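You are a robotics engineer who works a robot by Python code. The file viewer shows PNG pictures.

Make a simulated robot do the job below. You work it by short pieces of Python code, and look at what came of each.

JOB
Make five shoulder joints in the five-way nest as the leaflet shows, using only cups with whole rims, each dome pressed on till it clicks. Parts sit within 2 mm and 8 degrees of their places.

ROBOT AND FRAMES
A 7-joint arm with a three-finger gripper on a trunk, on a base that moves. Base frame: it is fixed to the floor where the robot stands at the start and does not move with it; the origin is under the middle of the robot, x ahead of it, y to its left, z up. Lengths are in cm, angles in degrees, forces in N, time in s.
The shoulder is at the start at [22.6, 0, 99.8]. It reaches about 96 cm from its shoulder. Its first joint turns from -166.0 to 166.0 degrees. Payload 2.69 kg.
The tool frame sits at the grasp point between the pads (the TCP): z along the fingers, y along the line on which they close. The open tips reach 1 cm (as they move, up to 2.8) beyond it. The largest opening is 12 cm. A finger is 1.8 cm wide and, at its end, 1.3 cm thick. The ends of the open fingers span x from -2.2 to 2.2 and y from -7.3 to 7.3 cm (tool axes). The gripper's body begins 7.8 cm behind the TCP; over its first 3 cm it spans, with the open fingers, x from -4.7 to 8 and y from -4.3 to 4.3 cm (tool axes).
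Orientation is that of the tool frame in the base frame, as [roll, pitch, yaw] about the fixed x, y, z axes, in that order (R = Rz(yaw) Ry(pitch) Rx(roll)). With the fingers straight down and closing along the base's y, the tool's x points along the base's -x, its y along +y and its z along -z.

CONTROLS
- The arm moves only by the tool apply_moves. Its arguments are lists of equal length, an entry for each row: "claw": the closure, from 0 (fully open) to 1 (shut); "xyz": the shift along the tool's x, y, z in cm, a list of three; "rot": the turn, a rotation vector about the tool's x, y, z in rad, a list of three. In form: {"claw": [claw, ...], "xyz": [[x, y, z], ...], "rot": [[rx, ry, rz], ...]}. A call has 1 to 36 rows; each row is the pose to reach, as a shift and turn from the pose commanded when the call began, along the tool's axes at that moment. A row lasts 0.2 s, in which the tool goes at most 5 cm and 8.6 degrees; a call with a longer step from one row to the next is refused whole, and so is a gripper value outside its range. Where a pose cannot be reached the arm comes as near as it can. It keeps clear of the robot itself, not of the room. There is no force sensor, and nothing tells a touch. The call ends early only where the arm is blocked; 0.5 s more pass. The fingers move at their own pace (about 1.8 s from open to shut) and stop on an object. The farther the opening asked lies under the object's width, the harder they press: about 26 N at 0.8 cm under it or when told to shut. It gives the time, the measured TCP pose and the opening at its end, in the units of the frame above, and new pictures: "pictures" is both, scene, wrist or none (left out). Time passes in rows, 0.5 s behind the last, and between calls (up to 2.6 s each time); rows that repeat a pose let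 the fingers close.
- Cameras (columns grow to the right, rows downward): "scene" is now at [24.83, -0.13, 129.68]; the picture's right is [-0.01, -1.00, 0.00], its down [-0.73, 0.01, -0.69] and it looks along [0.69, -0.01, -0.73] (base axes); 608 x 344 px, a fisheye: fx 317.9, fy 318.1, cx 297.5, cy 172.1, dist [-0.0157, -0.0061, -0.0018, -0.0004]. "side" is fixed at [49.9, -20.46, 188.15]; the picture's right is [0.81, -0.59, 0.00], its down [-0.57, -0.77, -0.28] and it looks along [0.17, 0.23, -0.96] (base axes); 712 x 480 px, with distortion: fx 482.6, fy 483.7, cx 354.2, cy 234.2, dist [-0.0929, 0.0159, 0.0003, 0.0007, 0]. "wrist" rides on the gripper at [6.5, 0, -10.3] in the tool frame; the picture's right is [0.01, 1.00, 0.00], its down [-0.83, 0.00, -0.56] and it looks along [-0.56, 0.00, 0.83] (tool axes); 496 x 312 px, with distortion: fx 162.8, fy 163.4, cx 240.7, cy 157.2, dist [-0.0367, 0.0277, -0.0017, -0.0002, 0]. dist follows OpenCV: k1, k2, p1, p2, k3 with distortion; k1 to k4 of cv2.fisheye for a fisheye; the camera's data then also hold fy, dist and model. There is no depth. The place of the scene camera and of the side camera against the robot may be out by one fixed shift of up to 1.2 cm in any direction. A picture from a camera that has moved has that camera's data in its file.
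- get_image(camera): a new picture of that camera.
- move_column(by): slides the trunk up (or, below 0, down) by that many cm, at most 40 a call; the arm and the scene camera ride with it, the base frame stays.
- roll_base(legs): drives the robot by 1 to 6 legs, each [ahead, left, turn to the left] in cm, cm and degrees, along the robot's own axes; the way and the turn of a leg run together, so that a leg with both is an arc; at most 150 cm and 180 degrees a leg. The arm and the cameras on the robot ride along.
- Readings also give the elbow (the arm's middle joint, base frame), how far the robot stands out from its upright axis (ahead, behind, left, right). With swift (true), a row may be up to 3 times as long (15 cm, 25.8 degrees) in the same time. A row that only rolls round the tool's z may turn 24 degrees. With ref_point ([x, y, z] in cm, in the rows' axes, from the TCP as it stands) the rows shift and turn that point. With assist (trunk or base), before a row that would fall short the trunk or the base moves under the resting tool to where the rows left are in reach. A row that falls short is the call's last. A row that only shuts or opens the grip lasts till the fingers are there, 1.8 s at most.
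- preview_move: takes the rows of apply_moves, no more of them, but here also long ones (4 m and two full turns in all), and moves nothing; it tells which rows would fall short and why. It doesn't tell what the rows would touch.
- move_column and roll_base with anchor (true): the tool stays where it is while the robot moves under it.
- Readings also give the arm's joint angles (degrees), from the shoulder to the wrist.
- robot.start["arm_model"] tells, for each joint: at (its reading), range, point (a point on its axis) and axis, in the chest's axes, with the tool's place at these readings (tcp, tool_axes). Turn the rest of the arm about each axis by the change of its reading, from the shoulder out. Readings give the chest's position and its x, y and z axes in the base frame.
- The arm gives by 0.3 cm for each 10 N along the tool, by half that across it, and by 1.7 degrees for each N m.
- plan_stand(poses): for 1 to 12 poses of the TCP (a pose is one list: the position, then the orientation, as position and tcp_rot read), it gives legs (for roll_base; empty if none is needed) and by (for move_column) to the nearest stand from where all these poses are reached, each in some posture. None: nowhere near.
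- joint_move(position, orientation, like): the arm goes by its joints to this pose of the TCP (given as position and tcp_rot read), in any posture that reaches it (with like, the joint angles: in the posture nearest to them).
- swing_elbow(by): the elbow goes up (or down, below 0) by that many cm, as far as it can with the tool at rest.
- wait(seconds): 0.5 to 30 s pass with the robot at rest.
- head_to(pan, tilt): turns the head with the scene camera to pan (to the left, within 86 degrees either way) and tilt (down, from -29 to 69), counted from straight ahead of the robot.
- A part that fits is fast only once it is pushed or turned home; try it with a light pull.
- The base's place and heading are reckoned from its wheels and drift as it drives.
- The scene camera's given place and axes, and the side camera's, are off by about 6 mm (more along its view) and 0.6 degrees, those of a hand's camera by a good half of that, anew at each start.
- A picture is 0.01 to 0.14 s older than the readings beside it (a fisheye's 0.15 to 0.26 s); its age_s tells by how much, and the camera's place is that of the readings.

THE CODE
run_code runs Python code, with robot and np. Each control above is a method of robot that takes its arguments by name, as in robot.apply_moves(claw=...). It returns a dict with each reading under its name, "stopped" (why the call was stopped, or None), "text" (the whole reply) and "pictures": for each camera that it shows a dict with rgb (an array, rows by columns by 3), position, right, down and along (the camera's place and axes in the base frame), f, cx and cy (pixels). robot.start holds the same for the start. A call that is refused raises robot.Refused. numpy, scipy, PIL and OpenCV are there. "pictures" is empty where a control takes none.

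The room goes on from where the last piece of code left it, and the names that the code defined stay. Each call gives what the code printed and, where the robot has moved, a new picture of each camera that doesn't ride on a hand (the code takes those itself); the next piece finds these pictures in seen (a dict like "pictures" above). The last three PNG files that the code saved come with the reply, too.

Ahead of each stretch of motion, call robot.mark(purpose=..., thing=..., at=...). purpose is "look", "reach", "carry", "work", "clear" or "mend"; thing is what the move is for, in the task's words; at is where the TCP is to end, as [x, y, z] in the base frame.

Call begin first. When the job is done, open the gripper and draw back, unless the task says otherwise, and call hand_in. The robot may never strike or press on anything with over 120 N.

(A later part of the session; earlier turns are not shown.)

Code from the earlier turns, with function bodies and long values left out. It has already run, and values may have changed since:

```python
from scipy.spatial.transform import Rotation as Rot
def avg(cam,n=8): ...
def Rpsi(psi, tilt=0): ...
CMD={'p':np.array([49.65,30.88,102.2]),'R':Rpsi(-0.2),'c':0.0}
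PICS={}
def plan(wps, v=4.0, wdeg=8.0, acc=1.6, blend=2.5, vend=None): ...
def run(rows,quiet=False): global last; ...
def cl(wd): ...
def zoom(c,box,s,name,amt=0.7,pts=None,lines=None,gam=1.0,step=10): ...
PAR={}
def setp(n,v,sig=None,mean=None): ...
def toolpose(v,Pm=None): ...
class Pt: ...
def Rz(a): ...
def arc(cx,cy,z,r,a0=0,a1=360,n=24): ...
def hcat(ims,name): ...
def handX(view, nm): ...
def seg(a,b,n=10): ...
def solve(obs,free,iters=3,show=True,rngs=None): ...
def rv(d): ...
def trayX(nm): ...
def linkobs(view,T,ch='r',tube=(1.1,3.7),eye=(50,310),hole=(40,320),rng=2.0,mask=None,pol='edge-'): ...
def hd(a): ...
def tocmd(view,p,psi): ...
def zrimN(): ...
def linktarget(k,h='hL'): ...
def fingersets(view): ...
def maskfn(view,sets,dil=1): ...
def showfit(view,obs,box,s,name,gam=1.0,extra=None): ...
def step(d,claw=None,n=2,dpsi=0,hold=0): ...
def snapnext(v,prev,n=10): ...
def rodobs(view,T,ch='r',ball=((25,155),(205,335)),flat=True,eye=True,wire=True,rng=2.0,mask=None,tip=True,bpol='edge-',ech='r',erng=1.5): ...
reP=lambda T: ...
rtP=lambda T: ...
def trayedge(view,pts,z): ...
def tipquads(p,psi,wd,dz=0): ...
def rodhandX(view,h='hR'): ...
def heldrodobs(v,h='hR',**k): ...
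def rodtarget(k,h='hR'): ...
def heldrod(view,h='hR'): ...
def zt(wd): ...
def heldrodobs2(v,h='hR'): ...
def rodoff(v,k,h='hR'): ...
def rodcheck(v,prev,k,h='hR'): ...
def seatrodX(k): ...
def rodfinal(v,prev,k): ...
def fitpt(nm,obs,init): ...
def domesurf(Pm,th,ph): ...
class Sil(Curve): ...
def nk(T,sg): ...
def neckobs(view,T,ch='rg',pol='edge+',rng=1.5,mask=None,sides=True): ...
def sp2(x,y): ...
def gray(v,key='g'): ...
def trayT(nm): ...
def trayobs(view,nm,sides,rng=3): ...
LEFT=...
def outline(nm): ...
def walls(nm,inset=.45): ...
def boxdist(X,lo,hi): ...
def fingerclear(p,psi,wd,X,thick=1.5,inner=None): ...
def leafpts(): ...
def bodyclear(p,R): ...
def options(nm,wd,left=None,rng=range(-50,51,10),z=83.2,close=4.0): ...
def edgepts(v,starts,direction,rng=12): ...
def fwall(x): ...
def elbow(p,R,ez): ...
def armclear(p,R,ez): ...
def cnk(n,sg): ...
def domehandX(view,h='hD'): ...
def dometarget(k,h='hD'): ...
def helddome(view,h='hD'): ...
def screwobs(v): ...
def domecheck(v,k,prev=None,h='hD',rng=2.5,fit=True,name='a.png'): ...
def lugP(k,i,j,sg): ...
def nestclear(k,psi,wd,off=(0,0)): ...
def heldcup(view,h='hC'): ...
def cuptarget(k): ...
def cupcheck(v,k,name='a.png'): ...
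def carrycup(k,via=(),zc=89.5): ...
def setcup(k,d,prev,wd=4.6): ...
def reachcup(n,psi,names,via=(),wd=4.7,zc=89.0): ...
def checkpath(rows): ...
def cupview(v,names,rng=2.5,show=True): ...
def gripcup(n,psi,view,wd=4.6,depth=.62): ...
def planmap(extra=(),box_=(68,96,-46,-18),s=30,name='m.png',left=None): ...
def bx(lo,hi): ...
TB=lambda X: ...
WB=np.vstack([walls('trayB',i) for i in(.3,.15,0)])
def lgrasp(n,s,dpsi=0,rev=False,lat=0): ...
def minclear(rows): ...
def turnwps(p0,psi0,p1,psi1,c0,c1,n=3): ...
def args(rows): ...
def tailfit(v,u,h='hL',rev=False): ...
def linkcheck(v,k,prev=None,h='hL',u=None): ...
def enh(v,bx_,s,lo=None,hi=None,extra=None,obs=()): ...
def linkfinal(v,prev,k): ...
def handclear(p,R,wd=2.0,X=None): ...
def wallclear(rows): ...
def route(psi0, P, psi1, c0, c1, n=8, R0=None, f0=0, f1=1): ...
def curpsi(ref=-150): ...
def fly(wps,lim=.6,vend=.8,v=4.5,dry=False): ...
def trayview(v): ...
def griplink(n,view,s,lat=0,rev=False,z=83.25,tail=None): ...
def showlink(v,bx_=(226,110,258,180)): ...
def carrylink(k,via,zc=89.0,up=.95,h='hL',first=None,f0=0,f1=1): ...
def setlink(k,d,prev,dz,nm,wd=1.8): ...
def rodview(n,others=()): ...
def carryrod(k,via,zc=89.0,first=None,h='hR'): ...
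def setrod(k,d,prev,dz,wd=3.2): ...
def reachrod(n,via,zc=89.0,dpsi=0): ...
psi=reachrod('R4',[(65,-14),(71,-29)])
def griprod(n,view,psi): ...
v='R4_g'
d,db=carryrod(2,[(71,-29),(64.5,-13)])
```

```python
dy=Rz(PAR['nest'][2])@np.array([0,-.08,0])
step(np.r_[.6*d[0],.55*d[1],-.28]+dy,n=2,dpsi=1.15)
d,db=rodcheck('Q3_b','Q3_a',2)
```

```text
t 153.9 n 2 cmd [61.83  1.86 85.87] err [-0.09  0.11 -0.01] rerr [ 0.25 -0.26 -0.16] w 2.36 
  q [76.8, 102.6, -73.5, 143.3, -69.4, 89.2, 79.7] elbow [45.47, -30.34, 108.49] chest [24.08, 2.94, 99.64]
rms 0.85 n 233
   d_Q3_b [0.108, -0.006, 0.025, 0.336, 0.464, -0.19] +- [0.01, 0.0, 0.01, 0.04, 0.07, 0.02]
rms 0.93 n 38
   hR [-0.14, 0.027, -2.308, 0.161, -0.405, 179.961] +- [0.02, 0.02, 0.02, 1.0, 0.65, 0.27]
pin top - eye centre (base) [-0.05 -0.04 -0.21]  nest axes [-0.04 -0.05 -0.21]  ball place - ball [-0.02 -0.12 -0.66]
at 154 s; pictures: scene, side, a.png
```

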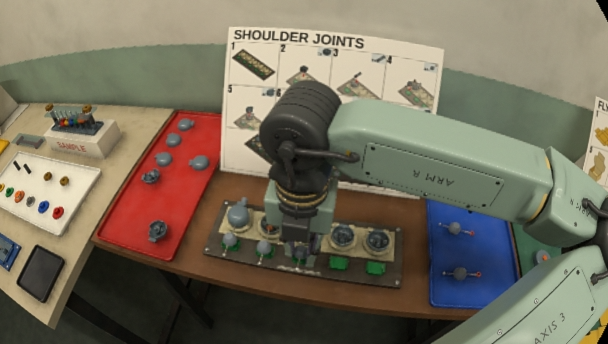

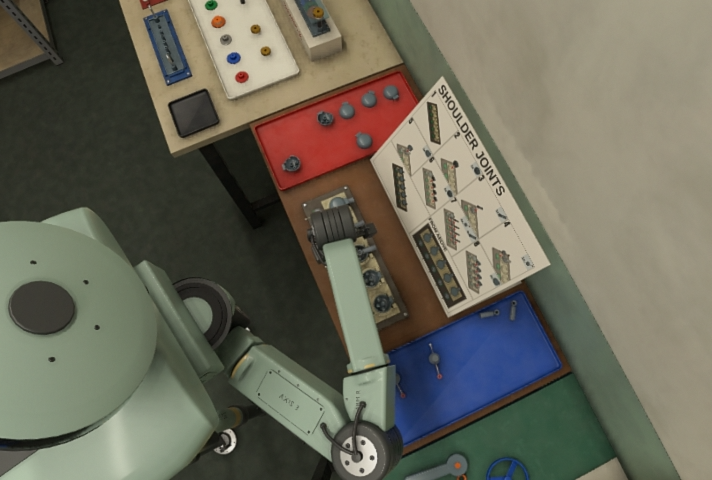

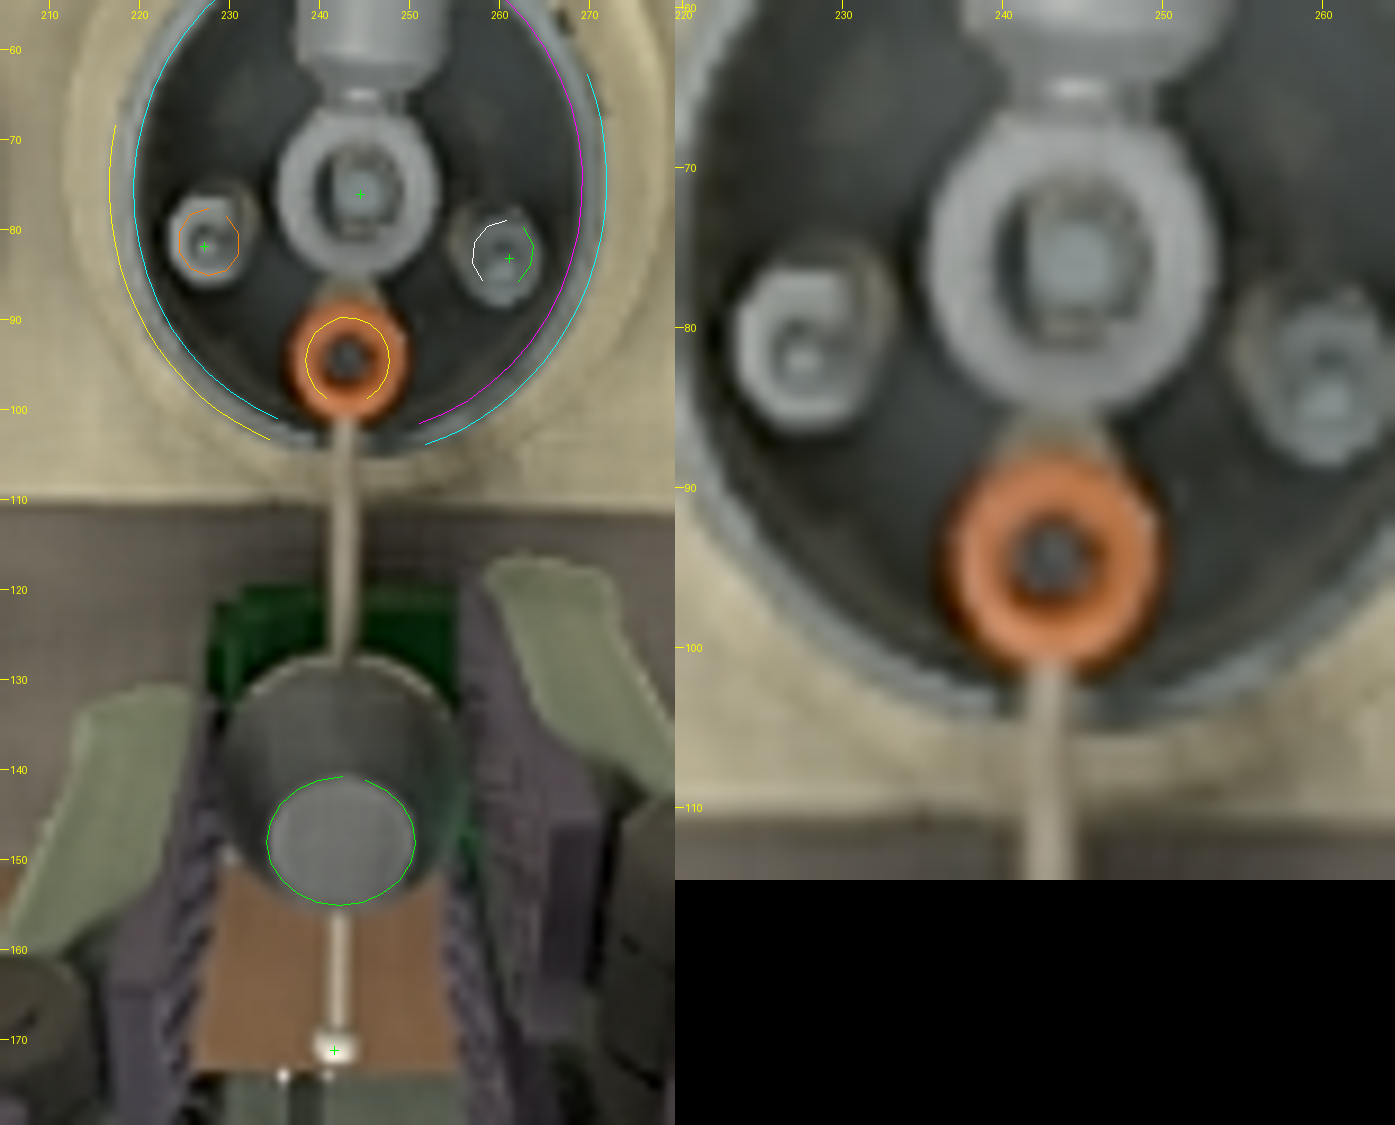

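```python
setrod(2,d*[.5,.7,1],'Q3_b',.53)
```

```text
t 154.7 n 3 cmd [61.8   1.84 85.34] err [0.1  0.08 0.08] rerr [ 0.25 -0.26 -0.16] w 2.36 
  q [77.0, 102.2, -74.4, 143.7, -70.4, 88.8, 79.7] elbow [45.18, -30.52, 108.1] chest [24.07, 2.93, 99.64]
rms 0.87 n 237
   d_Q3_c [0.056, -0.051, -0.016, 0.206, 0.443, -0.137] +- [0.01, 0.0, 0.01, 0.03, 0.07, 0.02]
rms 0.65 n 36
   hR [-0.137, 0.027, -2.309, 0.189, -0.375, 179.897] +- [0.02, 0.02, 0.02, 1.01, 0.65, 0.27]
pin top - eye centre (base) [0.03 0.04 0.36]  nest axes [0.02 0.04 0.36]  ball place - ball [ 0.05 -0.03 -0.09]
t 155.3 n 1 cmd [61.8   1.84 85.34] err [ 0.    0.06 -0.11] rerr [ 0.2  -0.04  0.34] w 3.19 
  q [76.9, 102.1, -74.6, 143.8, -70.5, 88.8, 79.2] elbow [45.18, -30.52, 108.1] chest [24.07, 2.94, 99.63]
rms 0.7 n 240
   d_Q3_o [0.027, -0.096, -0.123, 0.373, 0.341, 0.36] +- [0.01, 0.01, 0.01, 0.05, 0.08, 0.02]
   seat2 [-0.046, 0.036, -0.011, -0.341, 0.66, -1.932] +- [0.01, 0.01, 0.02, 0.76, 0.75, 0.48]
rms 1.35 n 86
   sr2 [-0.034, 0.005, 0.171, 0.843, 0.168, 0.426] +- [0.02, 0.02, 0.04, 1.26, 0.85, 0.33]
   sl2 [-0.01, 0.02, 0.173, -0.007, -4.116, -0.869] +- [0.01, 0.01, 0.08, 2.63, 1.81, 0.2]
at 155 s; pictures: scene, side, c.png, a.png
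```

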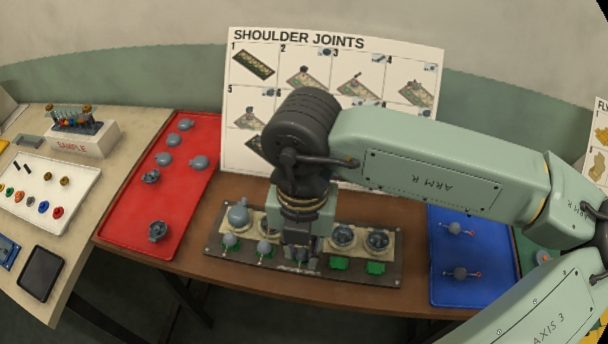

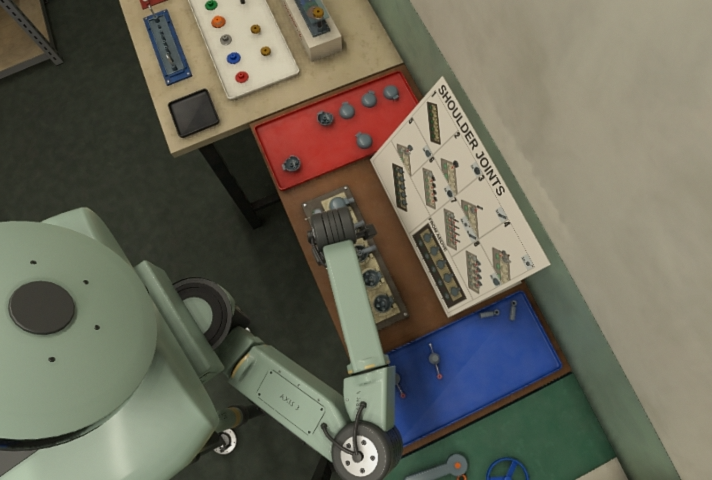

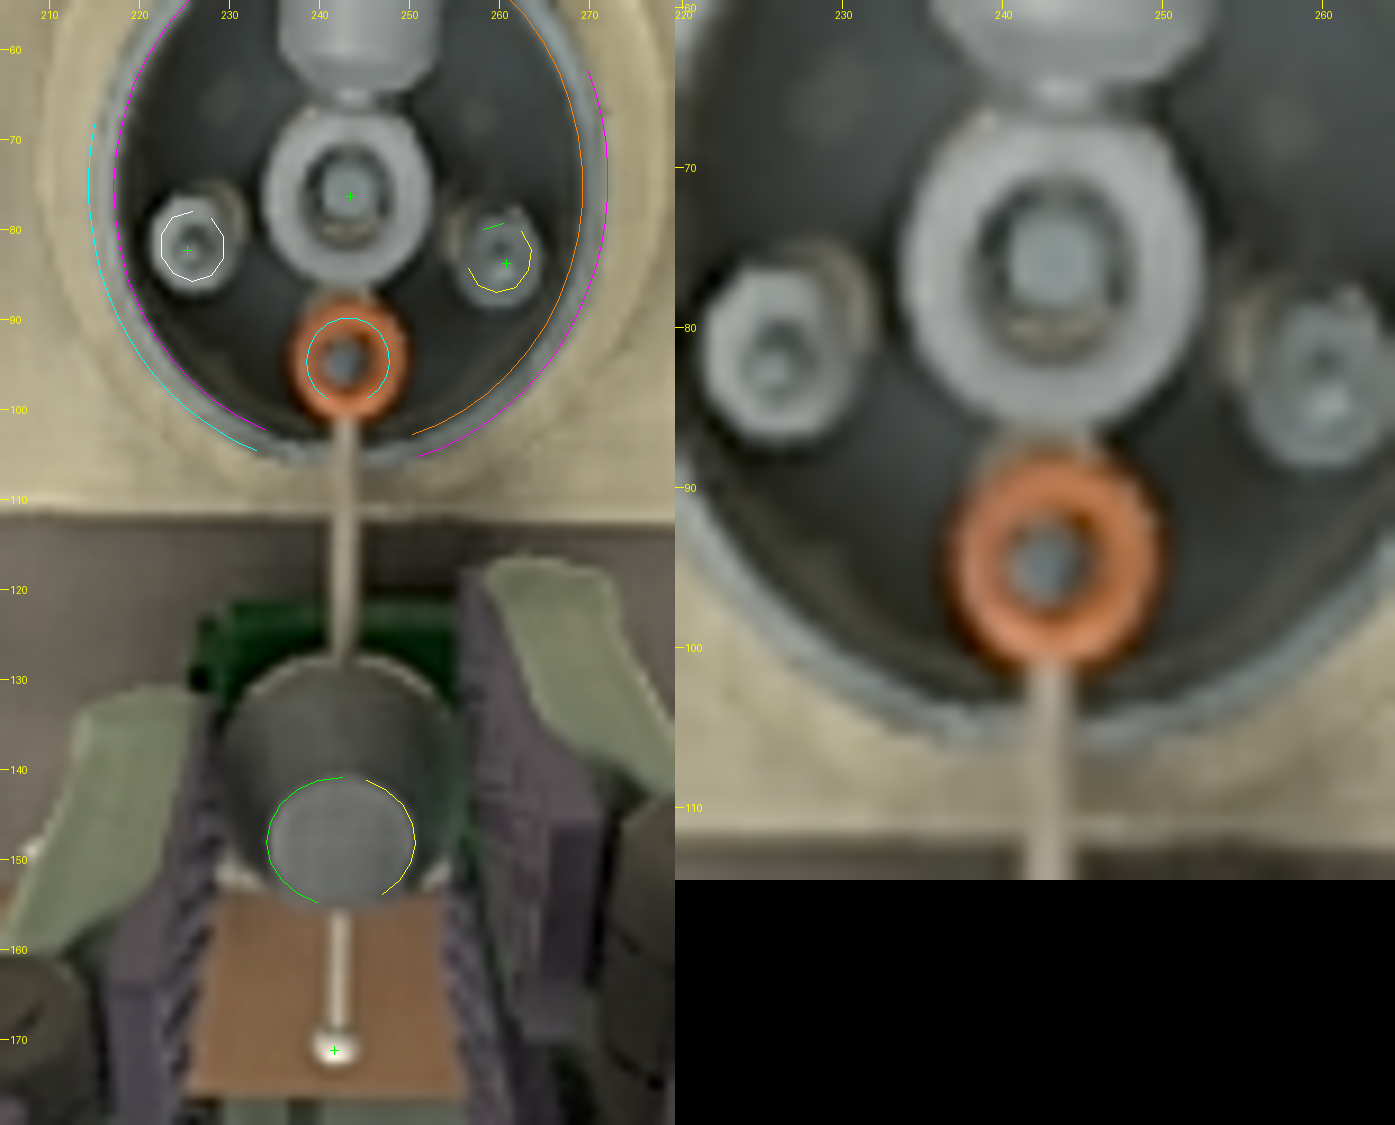

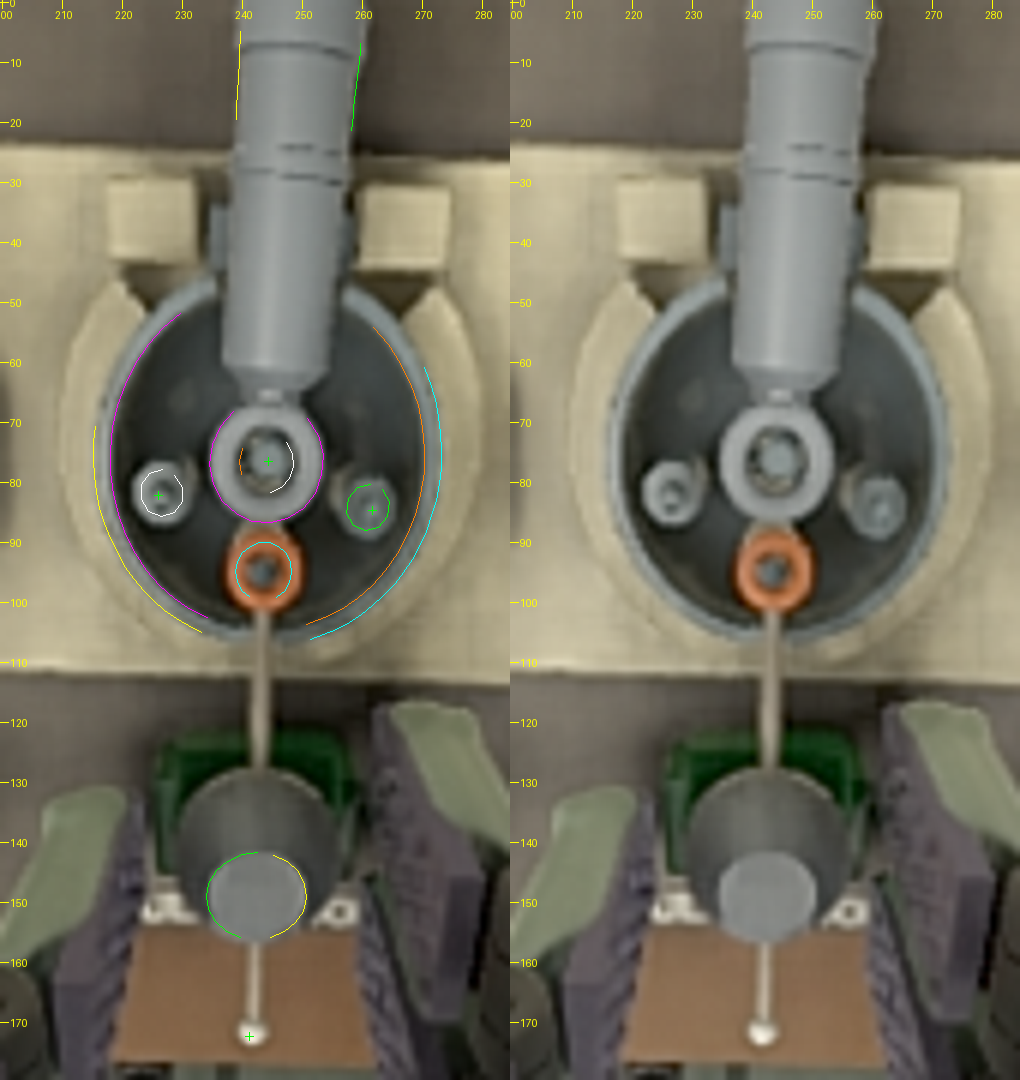

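```python
def lean(head,deg): return rv(hd(head+90)*deg)
print(lean(-102,3)@[0,0,1])
g,psi=lgrasp('L2',2.4); g[2]=83.25; Rg=lean(-102,3.2)@Rpsi(psi); g[:2]+=hd(-102)[:2]*.14
X=np.vstack([outline(m_) for m_ in LEFT if m_!='L2'])
print(psi,fingerclear(lgrasp('L2',2.4)[0],psi,1.85,X),fingerclear(lgrasp('L2',2.4)[0],psi,1.85,WB,1.35))
for dz in(0,2.2,4,5.5): print(dz,handclear(g+[0,0,dz],Rg,1.85),round(wallclear([(g+[0,0,dz],Rg,0)]),1),armclear(g+[0,0,dz],Rg,105))
p0=CMD['p'].copy(); hv=np.r_[g[:2]+[-.35,.1],85.5]
wps=route(curpsi(-175),[[p0[0],p0[1],88.5],[65,-16,89],[73,-33,88.5],[82.5,-35.5,87.3]],-140,CMD['c'],cl(1.85))+[(hv+[-.5,-1.4,.6],Rg,cl(1.85)),(hv,Rg,cl(1.85))]
rows=fly(wps,dry=True)
for p,R,c in rows[-9:]: print(p,handclear(p,R,1.9))
```

```text
[-0.01 -0.05  1.  ]
-136.98996335315044 0.6303966120118334 1.2343266543939482
0 {'body': 2.3, 'back': 5.5, 'cam': 4.3, 'fing': 4.7, 'wrist': 2.8, 'drum': 1.5} 1.2 (2.7, 26.1)
2.2 {'body': 1.8, 'back': 5.2, 'cam': 3.4, 'fing': 3.9, 'wrist': 2.7, 'drum': 1.9} 1.2 (3.1, 25.9)
4 {'body': 1.6, 'back': 5.1, 'cam': 2.6, 'fing': 3.3, 'wrist': 2.6, 'drum': 2.7} 1.2 (3.9, 25.7)
5.5 {'body': 1.5, 'back': 5.0, 'cam': 1.9, 'fing': 2.9, 'wrist': 2.5, 'drum': 3.6} 1.2 (4.8, 25.4)
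{'body': 1.7, 'back': 5.1, 'cam': 3.1, 'fing': 3.6, 'wrist': 2.6, 'drum': 2.0, 'arm': 3.2, 'bw': 1.6}
17 every row is in reach
[ 70.25 -27.15  88.67] {'body': 9.8, 'back': 12.1, 'cam': 4.9, 'fing': 5.9, 'wrist': 10.7, 'drum': 14.0}
[ 72.14 -31.14  88.55] {'body': 9.7, 'back': 12.0, 'cam': 4.7, 'fing': 7.3, 'wrist': 10.4, 'drum': 13.1}
[ 75.3  -33.6   88.21] {'body': 8.4, 'back': 11.1, 'cam': 3.8, 'fing': 8.0, 'wrist': 9.4, 'drum': 11.4}
[ 79.38 -34.68  87.69] {'body': 6.6, 'back': 9.8, 'cam': 3.4, 'fing': 7.4, 'wrist': 7.7, 'drum': 8.7}
[ 82.54 -34.86  87.18] {'body': 5.7, 'back': 9.1, 'cam': 3.2, 'fing': 7.0, 'wrist': 6.6, 'drum': 6.7}
[ 84.54 -33.45  86.57] {'body': 4.3, 'back': 7.7, 'cam': 3.3, 'fing': 5.6, 'wrist': 5.2, 'drum': 5.0}
[ 85.8  -32.07  86.06] {'body': 3.0, 'back': 6.5, 'cam': 3.3, 'fing': 4.5, 'wrist': 4.0, 'drum': 3.5}
[ 86.23 -31.08  85.65] {'body': 2.0, 'back': 5.5, 'cam': 3.1, 'fing': 3.8, 'wrist': 3.0, 'drum': 2.4}
[ 86.36 -30.73  85.5 ] {'body': 1.7, 'back': 5.1, 'cam': 3.1, 'fing': 3.6, 'wrist': 2.6, 'drum': 2.0}
at 155 s; pictures: scene, side
```

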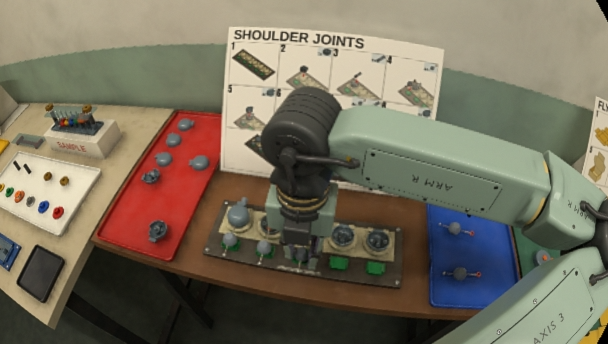

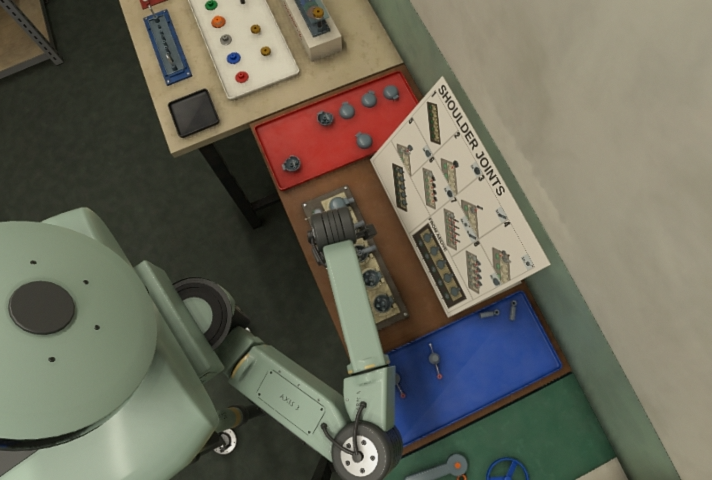

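```python
wps=route(curpsi(-175),[[p0[0],p0[1],88.5],[64.5,-16,89],[72.5,-34,88.5],[82.5,-36.3,87.3]],-141,CMD['c'],cl(1.85))+[(hv+[-.5,-1.5,.6],Rg,cl(1.85)),(hv,Rg,cl(1.85))]
robot.mark(purpose='reach',thing='link',at=[float(x) for x in g]); fly(wps,v=4.2)
v='L2_h'; trayview(v); print(PAR['d_'+v])
O=linkobs(v,trayX('L2'),rng=3); solve(O,['d_'+v]); m=maskfn(v,fingersets(v),0)
O=linkobs(v,trayX('L2'),rng=2)+linkobs(v,trayX('L1'),rng=2,mask=m); solve(O,['d_'+v])
showfit(v,O,(130,40,330,230),6,'a.png',gam=.7); zoom(PICS[v],(0,0,496,312),3,'b.png',gam=.8)
p,R=toolpose(v); print(p,handclear(p,R,1.85))
```

```text
{'body': 1.7, 'back': 5.1, 'cam': 3.1, 'fing': 3.6, 'wrist': 2.6, 'drum': 2.0, 'arm': 3.2, 'bw': 1.6}
18 every row is in reach
t 159.4 n 18 cmd [ 86.36 -30.73  85.5 ] err [ 0.03  0.03 -0.12] rerr [-0.04 -0.01 -0.17] w 1.86 
  q [68.6, 97.2, -85.3, 69.3, -81.9, 96.2, -41.4] elbow [50.27, -29.24, 104.11] chest [24.09, 3.06, 99.52]
[ 0.03 -0.17 -0.19 -0.43  0.09 -0.21]
rms 1.8 n 34
   d_L2_h [0.273, -0.194, -0.137, -0.474, -0.015, 0.312] +- [0.02, 0.02, 0.07, 0.25, 0.25, 0.22]
rms 1.88 n 68
   d_L2_h [0.263, -0.177, -0.115, -0.468, -0.082, -0.061] +- [0.02, 0.02, 0.04, 0.25, 0.23, 0.12]
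[ 86.62 -30.91  85.39] {'body': 1.7, 'back': 5.2, 'cam': 3.3, 'fing': 3.9, 'wrist': 2.6, 'drum': 1.8}
at 159 s; pictures: scene, side, a.png, b.png
```

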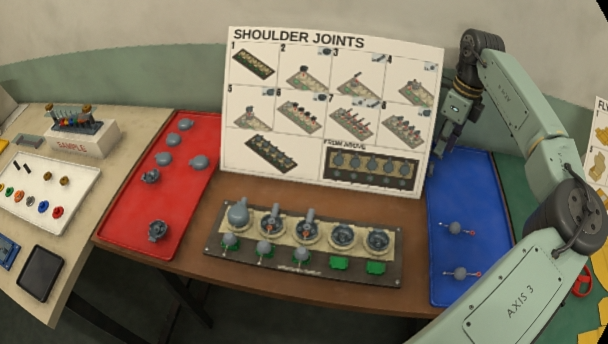

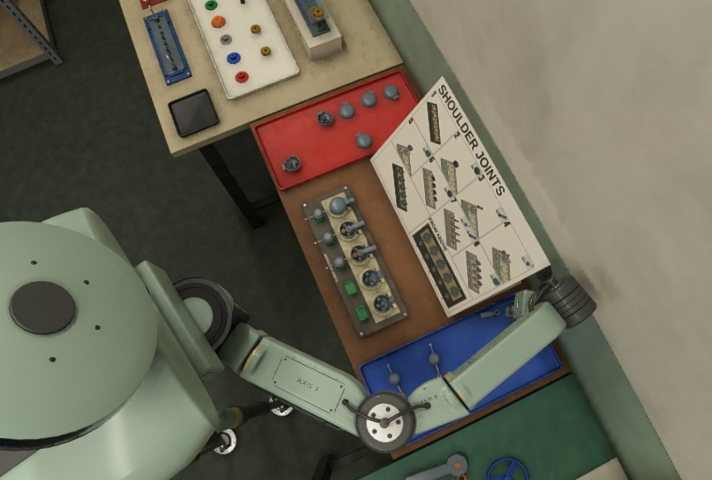

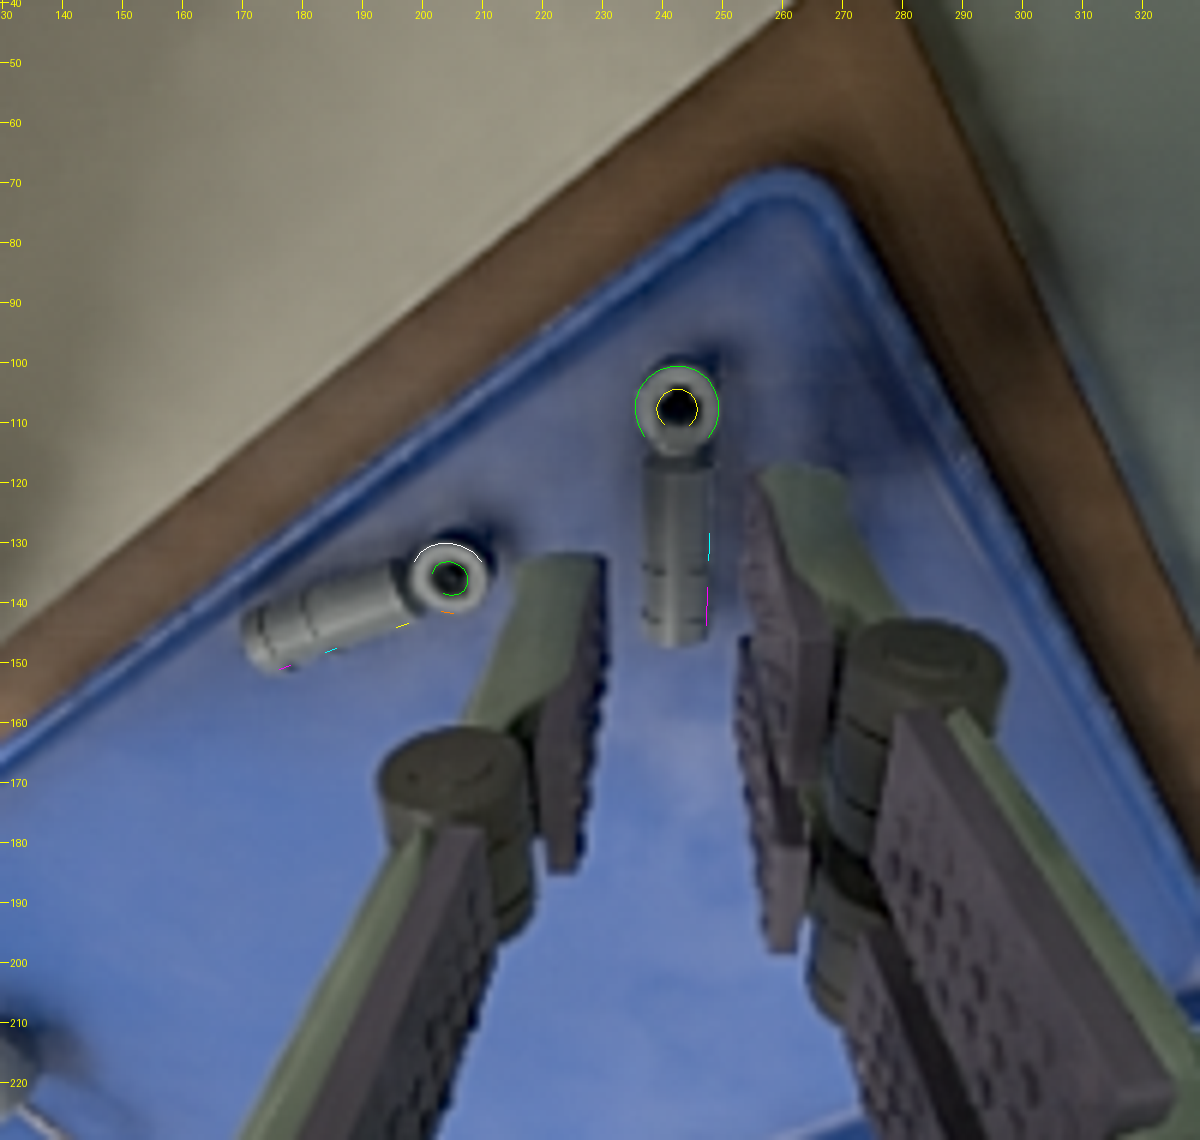

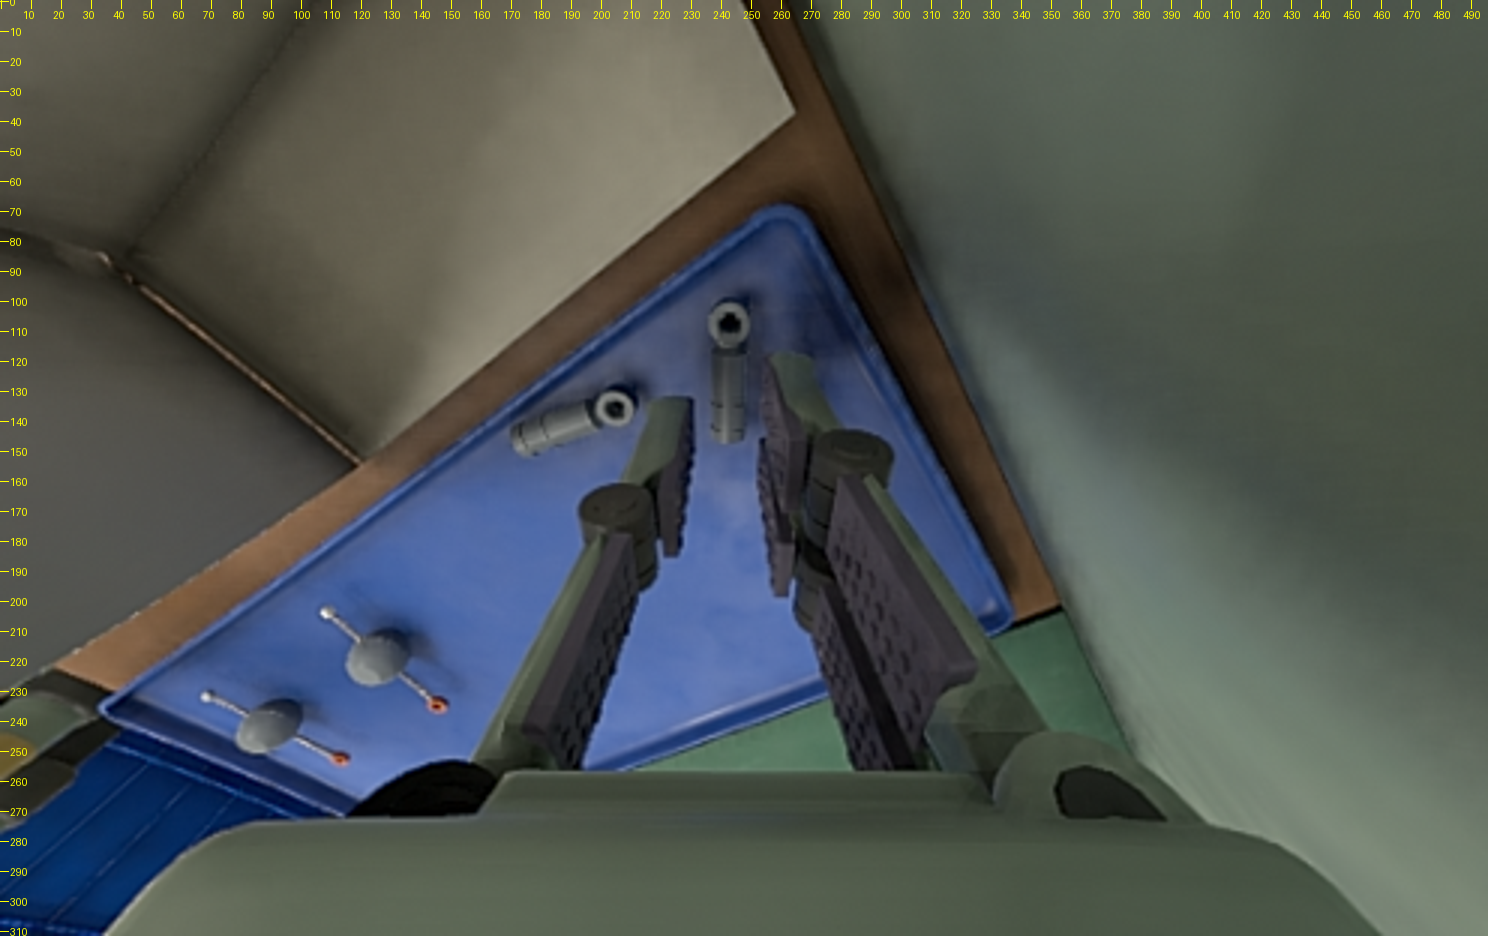

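```python
PICS['C5']=dict(avg('scene',10),grp='scene'); PICS['S5']=dict(avg('side',10),grp='side')
p,R=toolpose('L2_h'); cen=p+R@[0,0,-23.5]
ex=[seg(PAR['lfBR'],PAR['lfTR']),arc(cen[0],cen[1],cen[2],5.5,n=30),arc(cen[0],cen[1],cen[2],.3,n=8)]
hcat([showfit('S5',[],(500,230,620,340),6,None,gam=.7,extra=ex),showfit('C5',[],(410,15,520,185),5,None,gam=.7,extra=ex[:1])],'a.png')
```

```text
at 159 s; pictures: a.png
```

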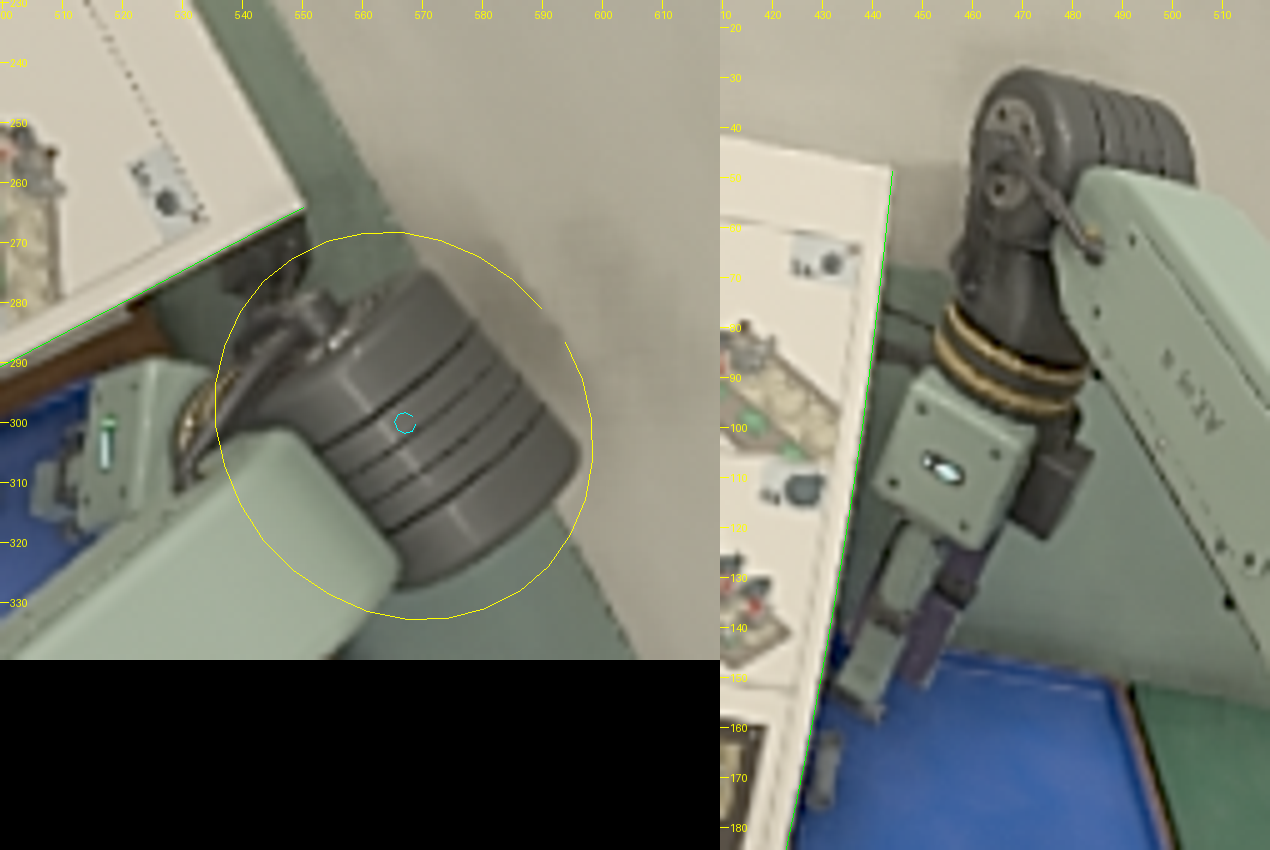

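```python
def griplink2(n,view,g,Rg,nv=None):
    d=PAR['d_'+view]; pg=g-d[:3]; Rc=Rz(-d[5])@Rg; c=CMD['c']; print(g,pg)
    up=-Rg[:,2]
    run(plan([(pg+up*1.1,Rc,c),(pg,Rc,c)],v=1.2,acc=0.5,blend=.3)+[(pg,Rc,cl(.4))])
    v=n+'_g'; snapnext(v,view,24); LEFT.discard(n)
    oth=[o for m_ in LEFT if m_[0]=='L' for o in linkobs(v,trayX(m_),rng=2,tube=None)]
    if oth: solve(oth,['d_'+v])
    p,R=toolpose(v); F=R@np.diag([-1.,1,-1]); e=F.T@(np.r_[PAR[n][:2],80.22]-p); M=F.T@Rz(PAR[n][2]); r=np.degrees(Rot.from_matrix(M).as_rotvec()); print('TCP',p,'expected',e,r)
    setp('hL',[e[0],0,e[2],r[0],r[1],0],[.12,.04,.04,1.5,1,1.5])
    O=linkobs(v,handX(v,'hL'),eye=(40,320),tube=None); solve(O,['hL']); showlink(v,(226,100,258,170)); return v
g[2]=83.22
griplink2('L2','L2_h',g,Rg)
```

```text
[ 86.71 -30.83  83.22] [ 86.45 -30.65  83.33]
t 161.3 n 6 cmd [ 86.45 -30.65  83.33] err [-0.04  0.   -0.13] rerr [-0.18 -0.    0.26] w 1.2 
  q [68.7, 95.5, -86.4, 69.9, -82.9, 94.5, -41.7] elbow [50.15, -29.13, 103.43] chest [24.1, 3.06, 99.51]
rms 1.11 n 28
   d_L2_g [0.355, -0.236, -0.149, -0.298, -0.134, 0.358] +- [0.04, 0.01, 0.06, 0.12, 0.12, 0.12]
TCP [ 86.8  -30.89  83.19] expected [-2.36 -0.09 -3.08] [ 1.54 -2.51 -0.42]
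rms 0.69 n 28
   hL [-2.364, -0.002, -3.081, 1.207, -2.462, -0.126] +- [0.02, 0.02, 0.04, 1.28, 0.97, 1.48]
at 161 s; pictures: scene, side, b.png
```

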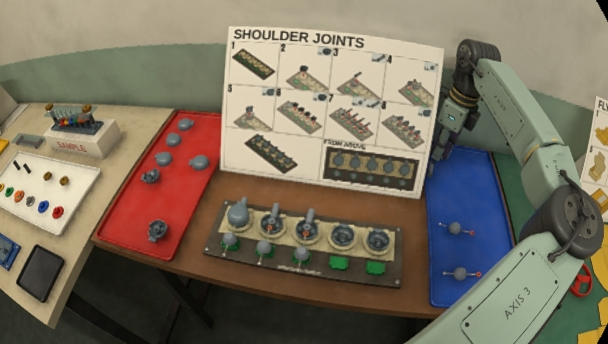

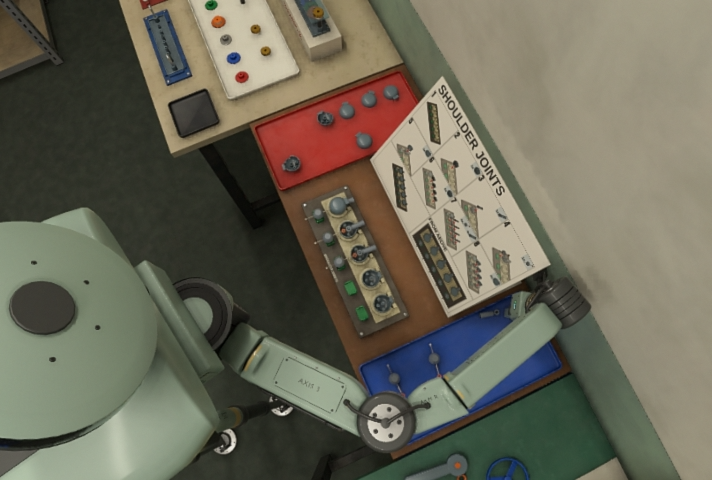

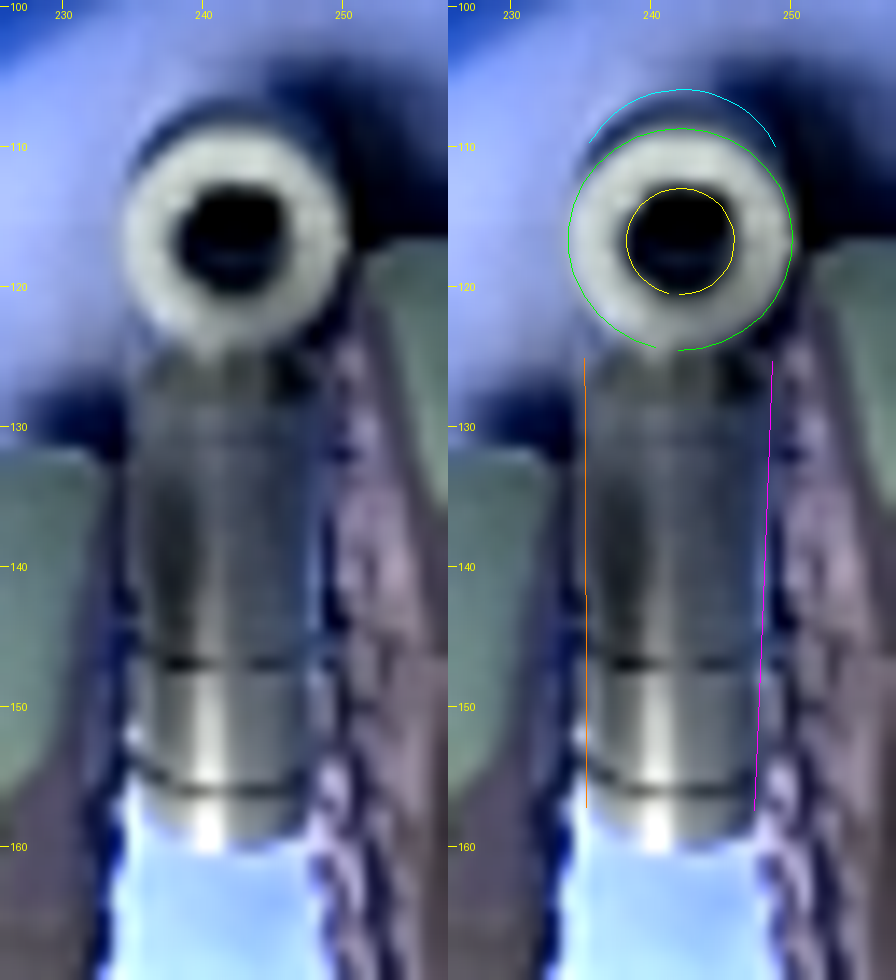

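```python
k=3; q,psi=linktarget(k); q[2]=zrimN()+.95-PAR['hL'][2]; cg=CMD['c']; p=CMD['p'].copy(); print(q,psi)
wps=[(p+[-.1,-.25,2.2],CMD['R'],cg),([83,-35.3,87.2],Rpsi(-137),cg)]+route(-137,[[83,-35.3,87.2],[73,-33,88.6],[68.5,-20,89],[q[0],q[1],89]],psi,cg,cg,f0=.12)[1:]+[(q+[-.04,.08,.02],Rpsi(psi),cg)]
robot.mark(purpose='carry',thing='link onto the pin of cup 4',at=[float(x) for x in q-[0,0,1.1]])
fly(wps,lim=1.3,vend=.7)
d=linkcheck('K4_a',3); showlink('K4_a',(226,100,258,170))
```

```text
[68.04 -5.95 86.95] -11.982221642434748
{'body': 1.9, 'back': 5.3, 'cam': 2.6, 'fing': 4.1, 'wrist': 2.7, 'drum': 1.6, 'arm': 2.8, 'bw': 1.6}
23 every row is in reach
t 166.2 n 23 cmd [68.   -5.87 86.97] err [-0.1  -0.06 -0.02] rerr [ 0.27 -0.16 -0.02] w 1.2 
  q [81.3, 99.0, -75.2, 130.4, -73.5, 94.8, -117.2] elbow [42.57, -31.72, 106.24] chest [24.23, 3.02, 99.6]
rms 0.73 n 252
   d_K4_a [0.068, -0.15, -0.033, 0.241, -0.307, 0.015] +- [0.01, 0.01, 0.01, 0.07, 0.14, 0.02]
pin - eye (base) [-0.06  0.06 -0.66]  nest axes [-0.07  0.04 -0.66]
at 166 s; pictures: scene, side, a.png, b.png
```

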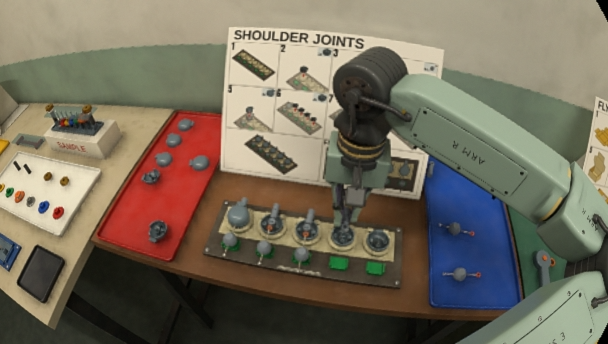

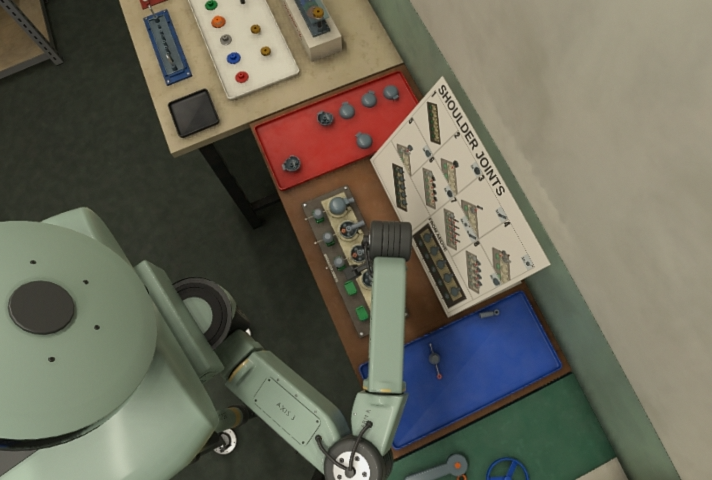

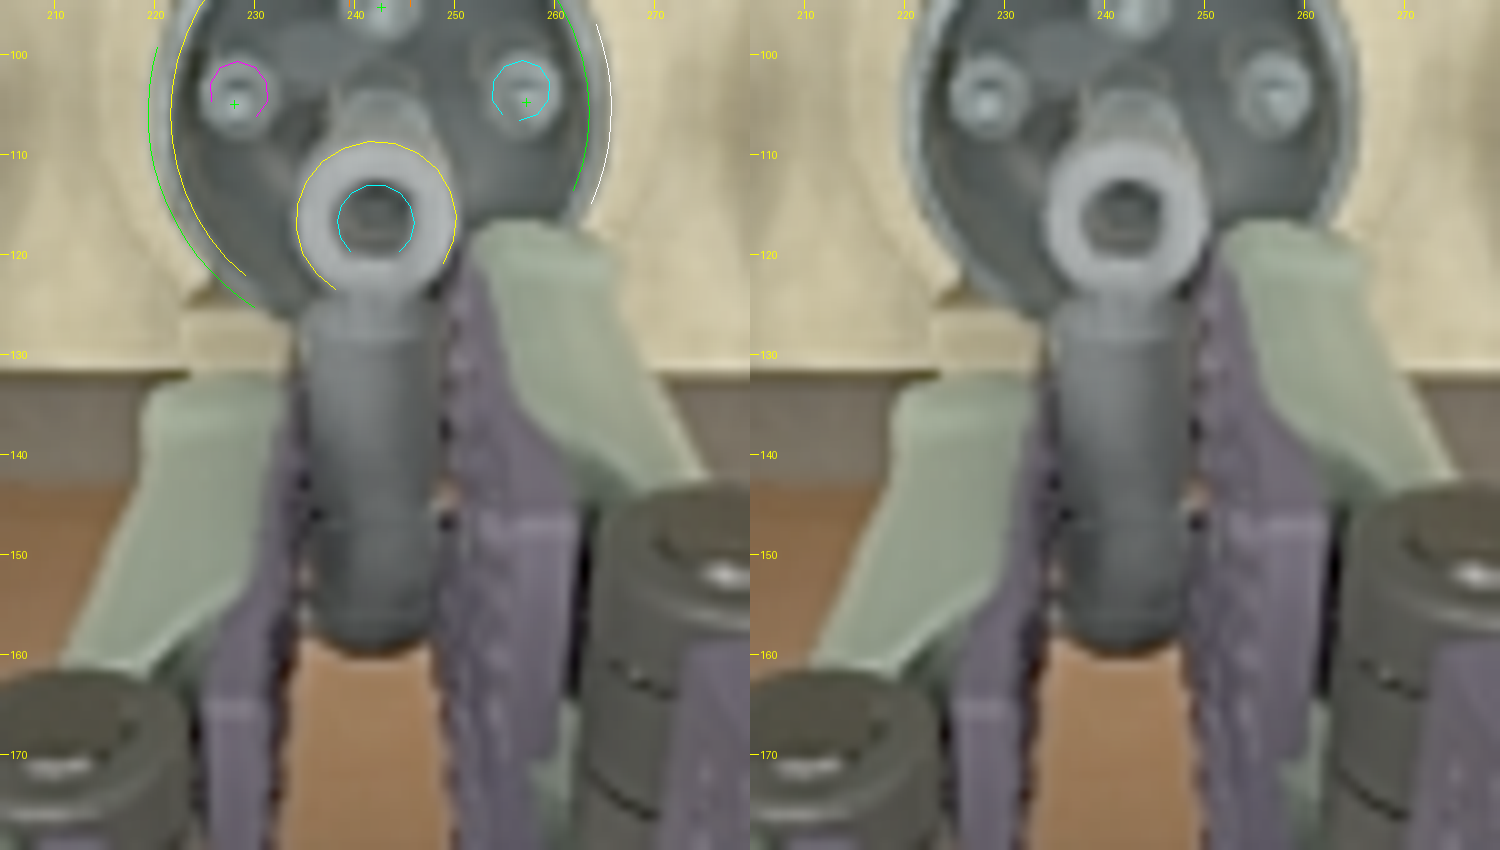

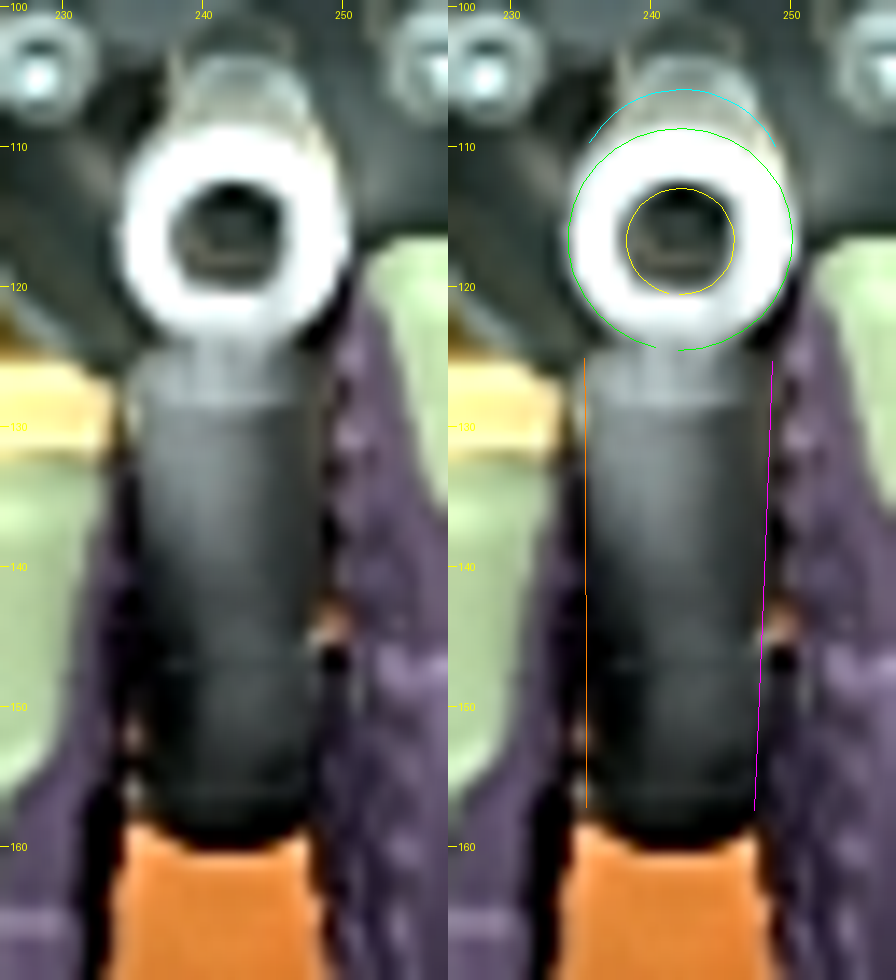

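```python
step([.5*d[0],d[1],-.35],n=2)
d=linkcheck('K4_b',3,'K4_a'); p,R=toolpose('K4_b'); dz=p[2]-zt(1.2)-zrimN()-.15; print(dz)
assert np.hypot(*d[:2])<.1
setlink(3,d*[.8,.9,1],'K4_b',dz,'K4')
```

```text
t 166.9 n 2 cmd [67.97 -5.82 86.62] err [-0.06  0.11  0.09] rerr [ 0.25 -0.26 -0.02] w 1.2 
  q [81.4, 98.7, -75.6, 130.9, -73.9, 94.6, -116.8] elbow [42.84, -31.55, 105.9] chest [24.23, 3.02, 99.61]
rms 0.62 n 242
   d_K4_b [-0.005, -0.099, -0.044, 0.228, -0.311, -0.012] +- [0.01, 0.01, 0.01, 0.05, 0.09, 0.02]
pin - eye (base) [ 0.04 -0.05 -0.3 ]  nest axes [ 0.05 -0.04 -0.3 ]
0.7486680612799205
t 167.8 n 3 cmd [68.   -5.86 85.87] err [-0.04 -0.01 -0.09] rerr [ 0.27 -0.16 -0.02] w 1.2 
  q [81.5, 98.1, -76.7, 131.1, -75.0, 94.1, -117.0] elbow [42.9, -31.62, 105.59] chest [24.23, 3.01, 99.61]
rms 0.66 n 241
   d_K4_c [0.034, -0.15, -0.092, 0.141, -0.174, 0.031] +- [0.01, 0.01, 0.01, 0.05, 0.09, 0.02]
pin - eye (base) [-0.02  0.05  0.49]  nest axes [-0.03  0.05  0.49]
tips over rim 0.10212391570587442
t 168.4 n 1 cmd [68.   -5.86 85.87] err [-0.04 -0.01 -0.08] rerr [-0.26 -0.25 -0.12] w 1.82 
  q [81.3, 98.4, -76.8, 131.2, -75.2, 94.2, -116.7] elbow [42.55, -31.39, 105.7] chest [24.23, 3.01, 99.61]
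rms 0.47 n 216
   d_K4_o [0.028, -0.18, -0.094, -0.273, -0.173, -0.045] +- [0.01, 0.01, 0.01, 0.06, 0.09, 0.02]
   seat3 [-0.044, -0.067, -0.01, 0.18, 0.087, 0.638] +- [0.01, 0.01, 0.02, 0.77, 0.84, 0.5]
rms 1.14 n 48
   sl3 [-0.029, 0.018, 0.088, -0.478, -3.724, -1.994] +- [0.04, 0.02, 0.09, 2.6, 2.28, 0.23]
at 168 s; pictures: scene, side, c.png, a.png
```

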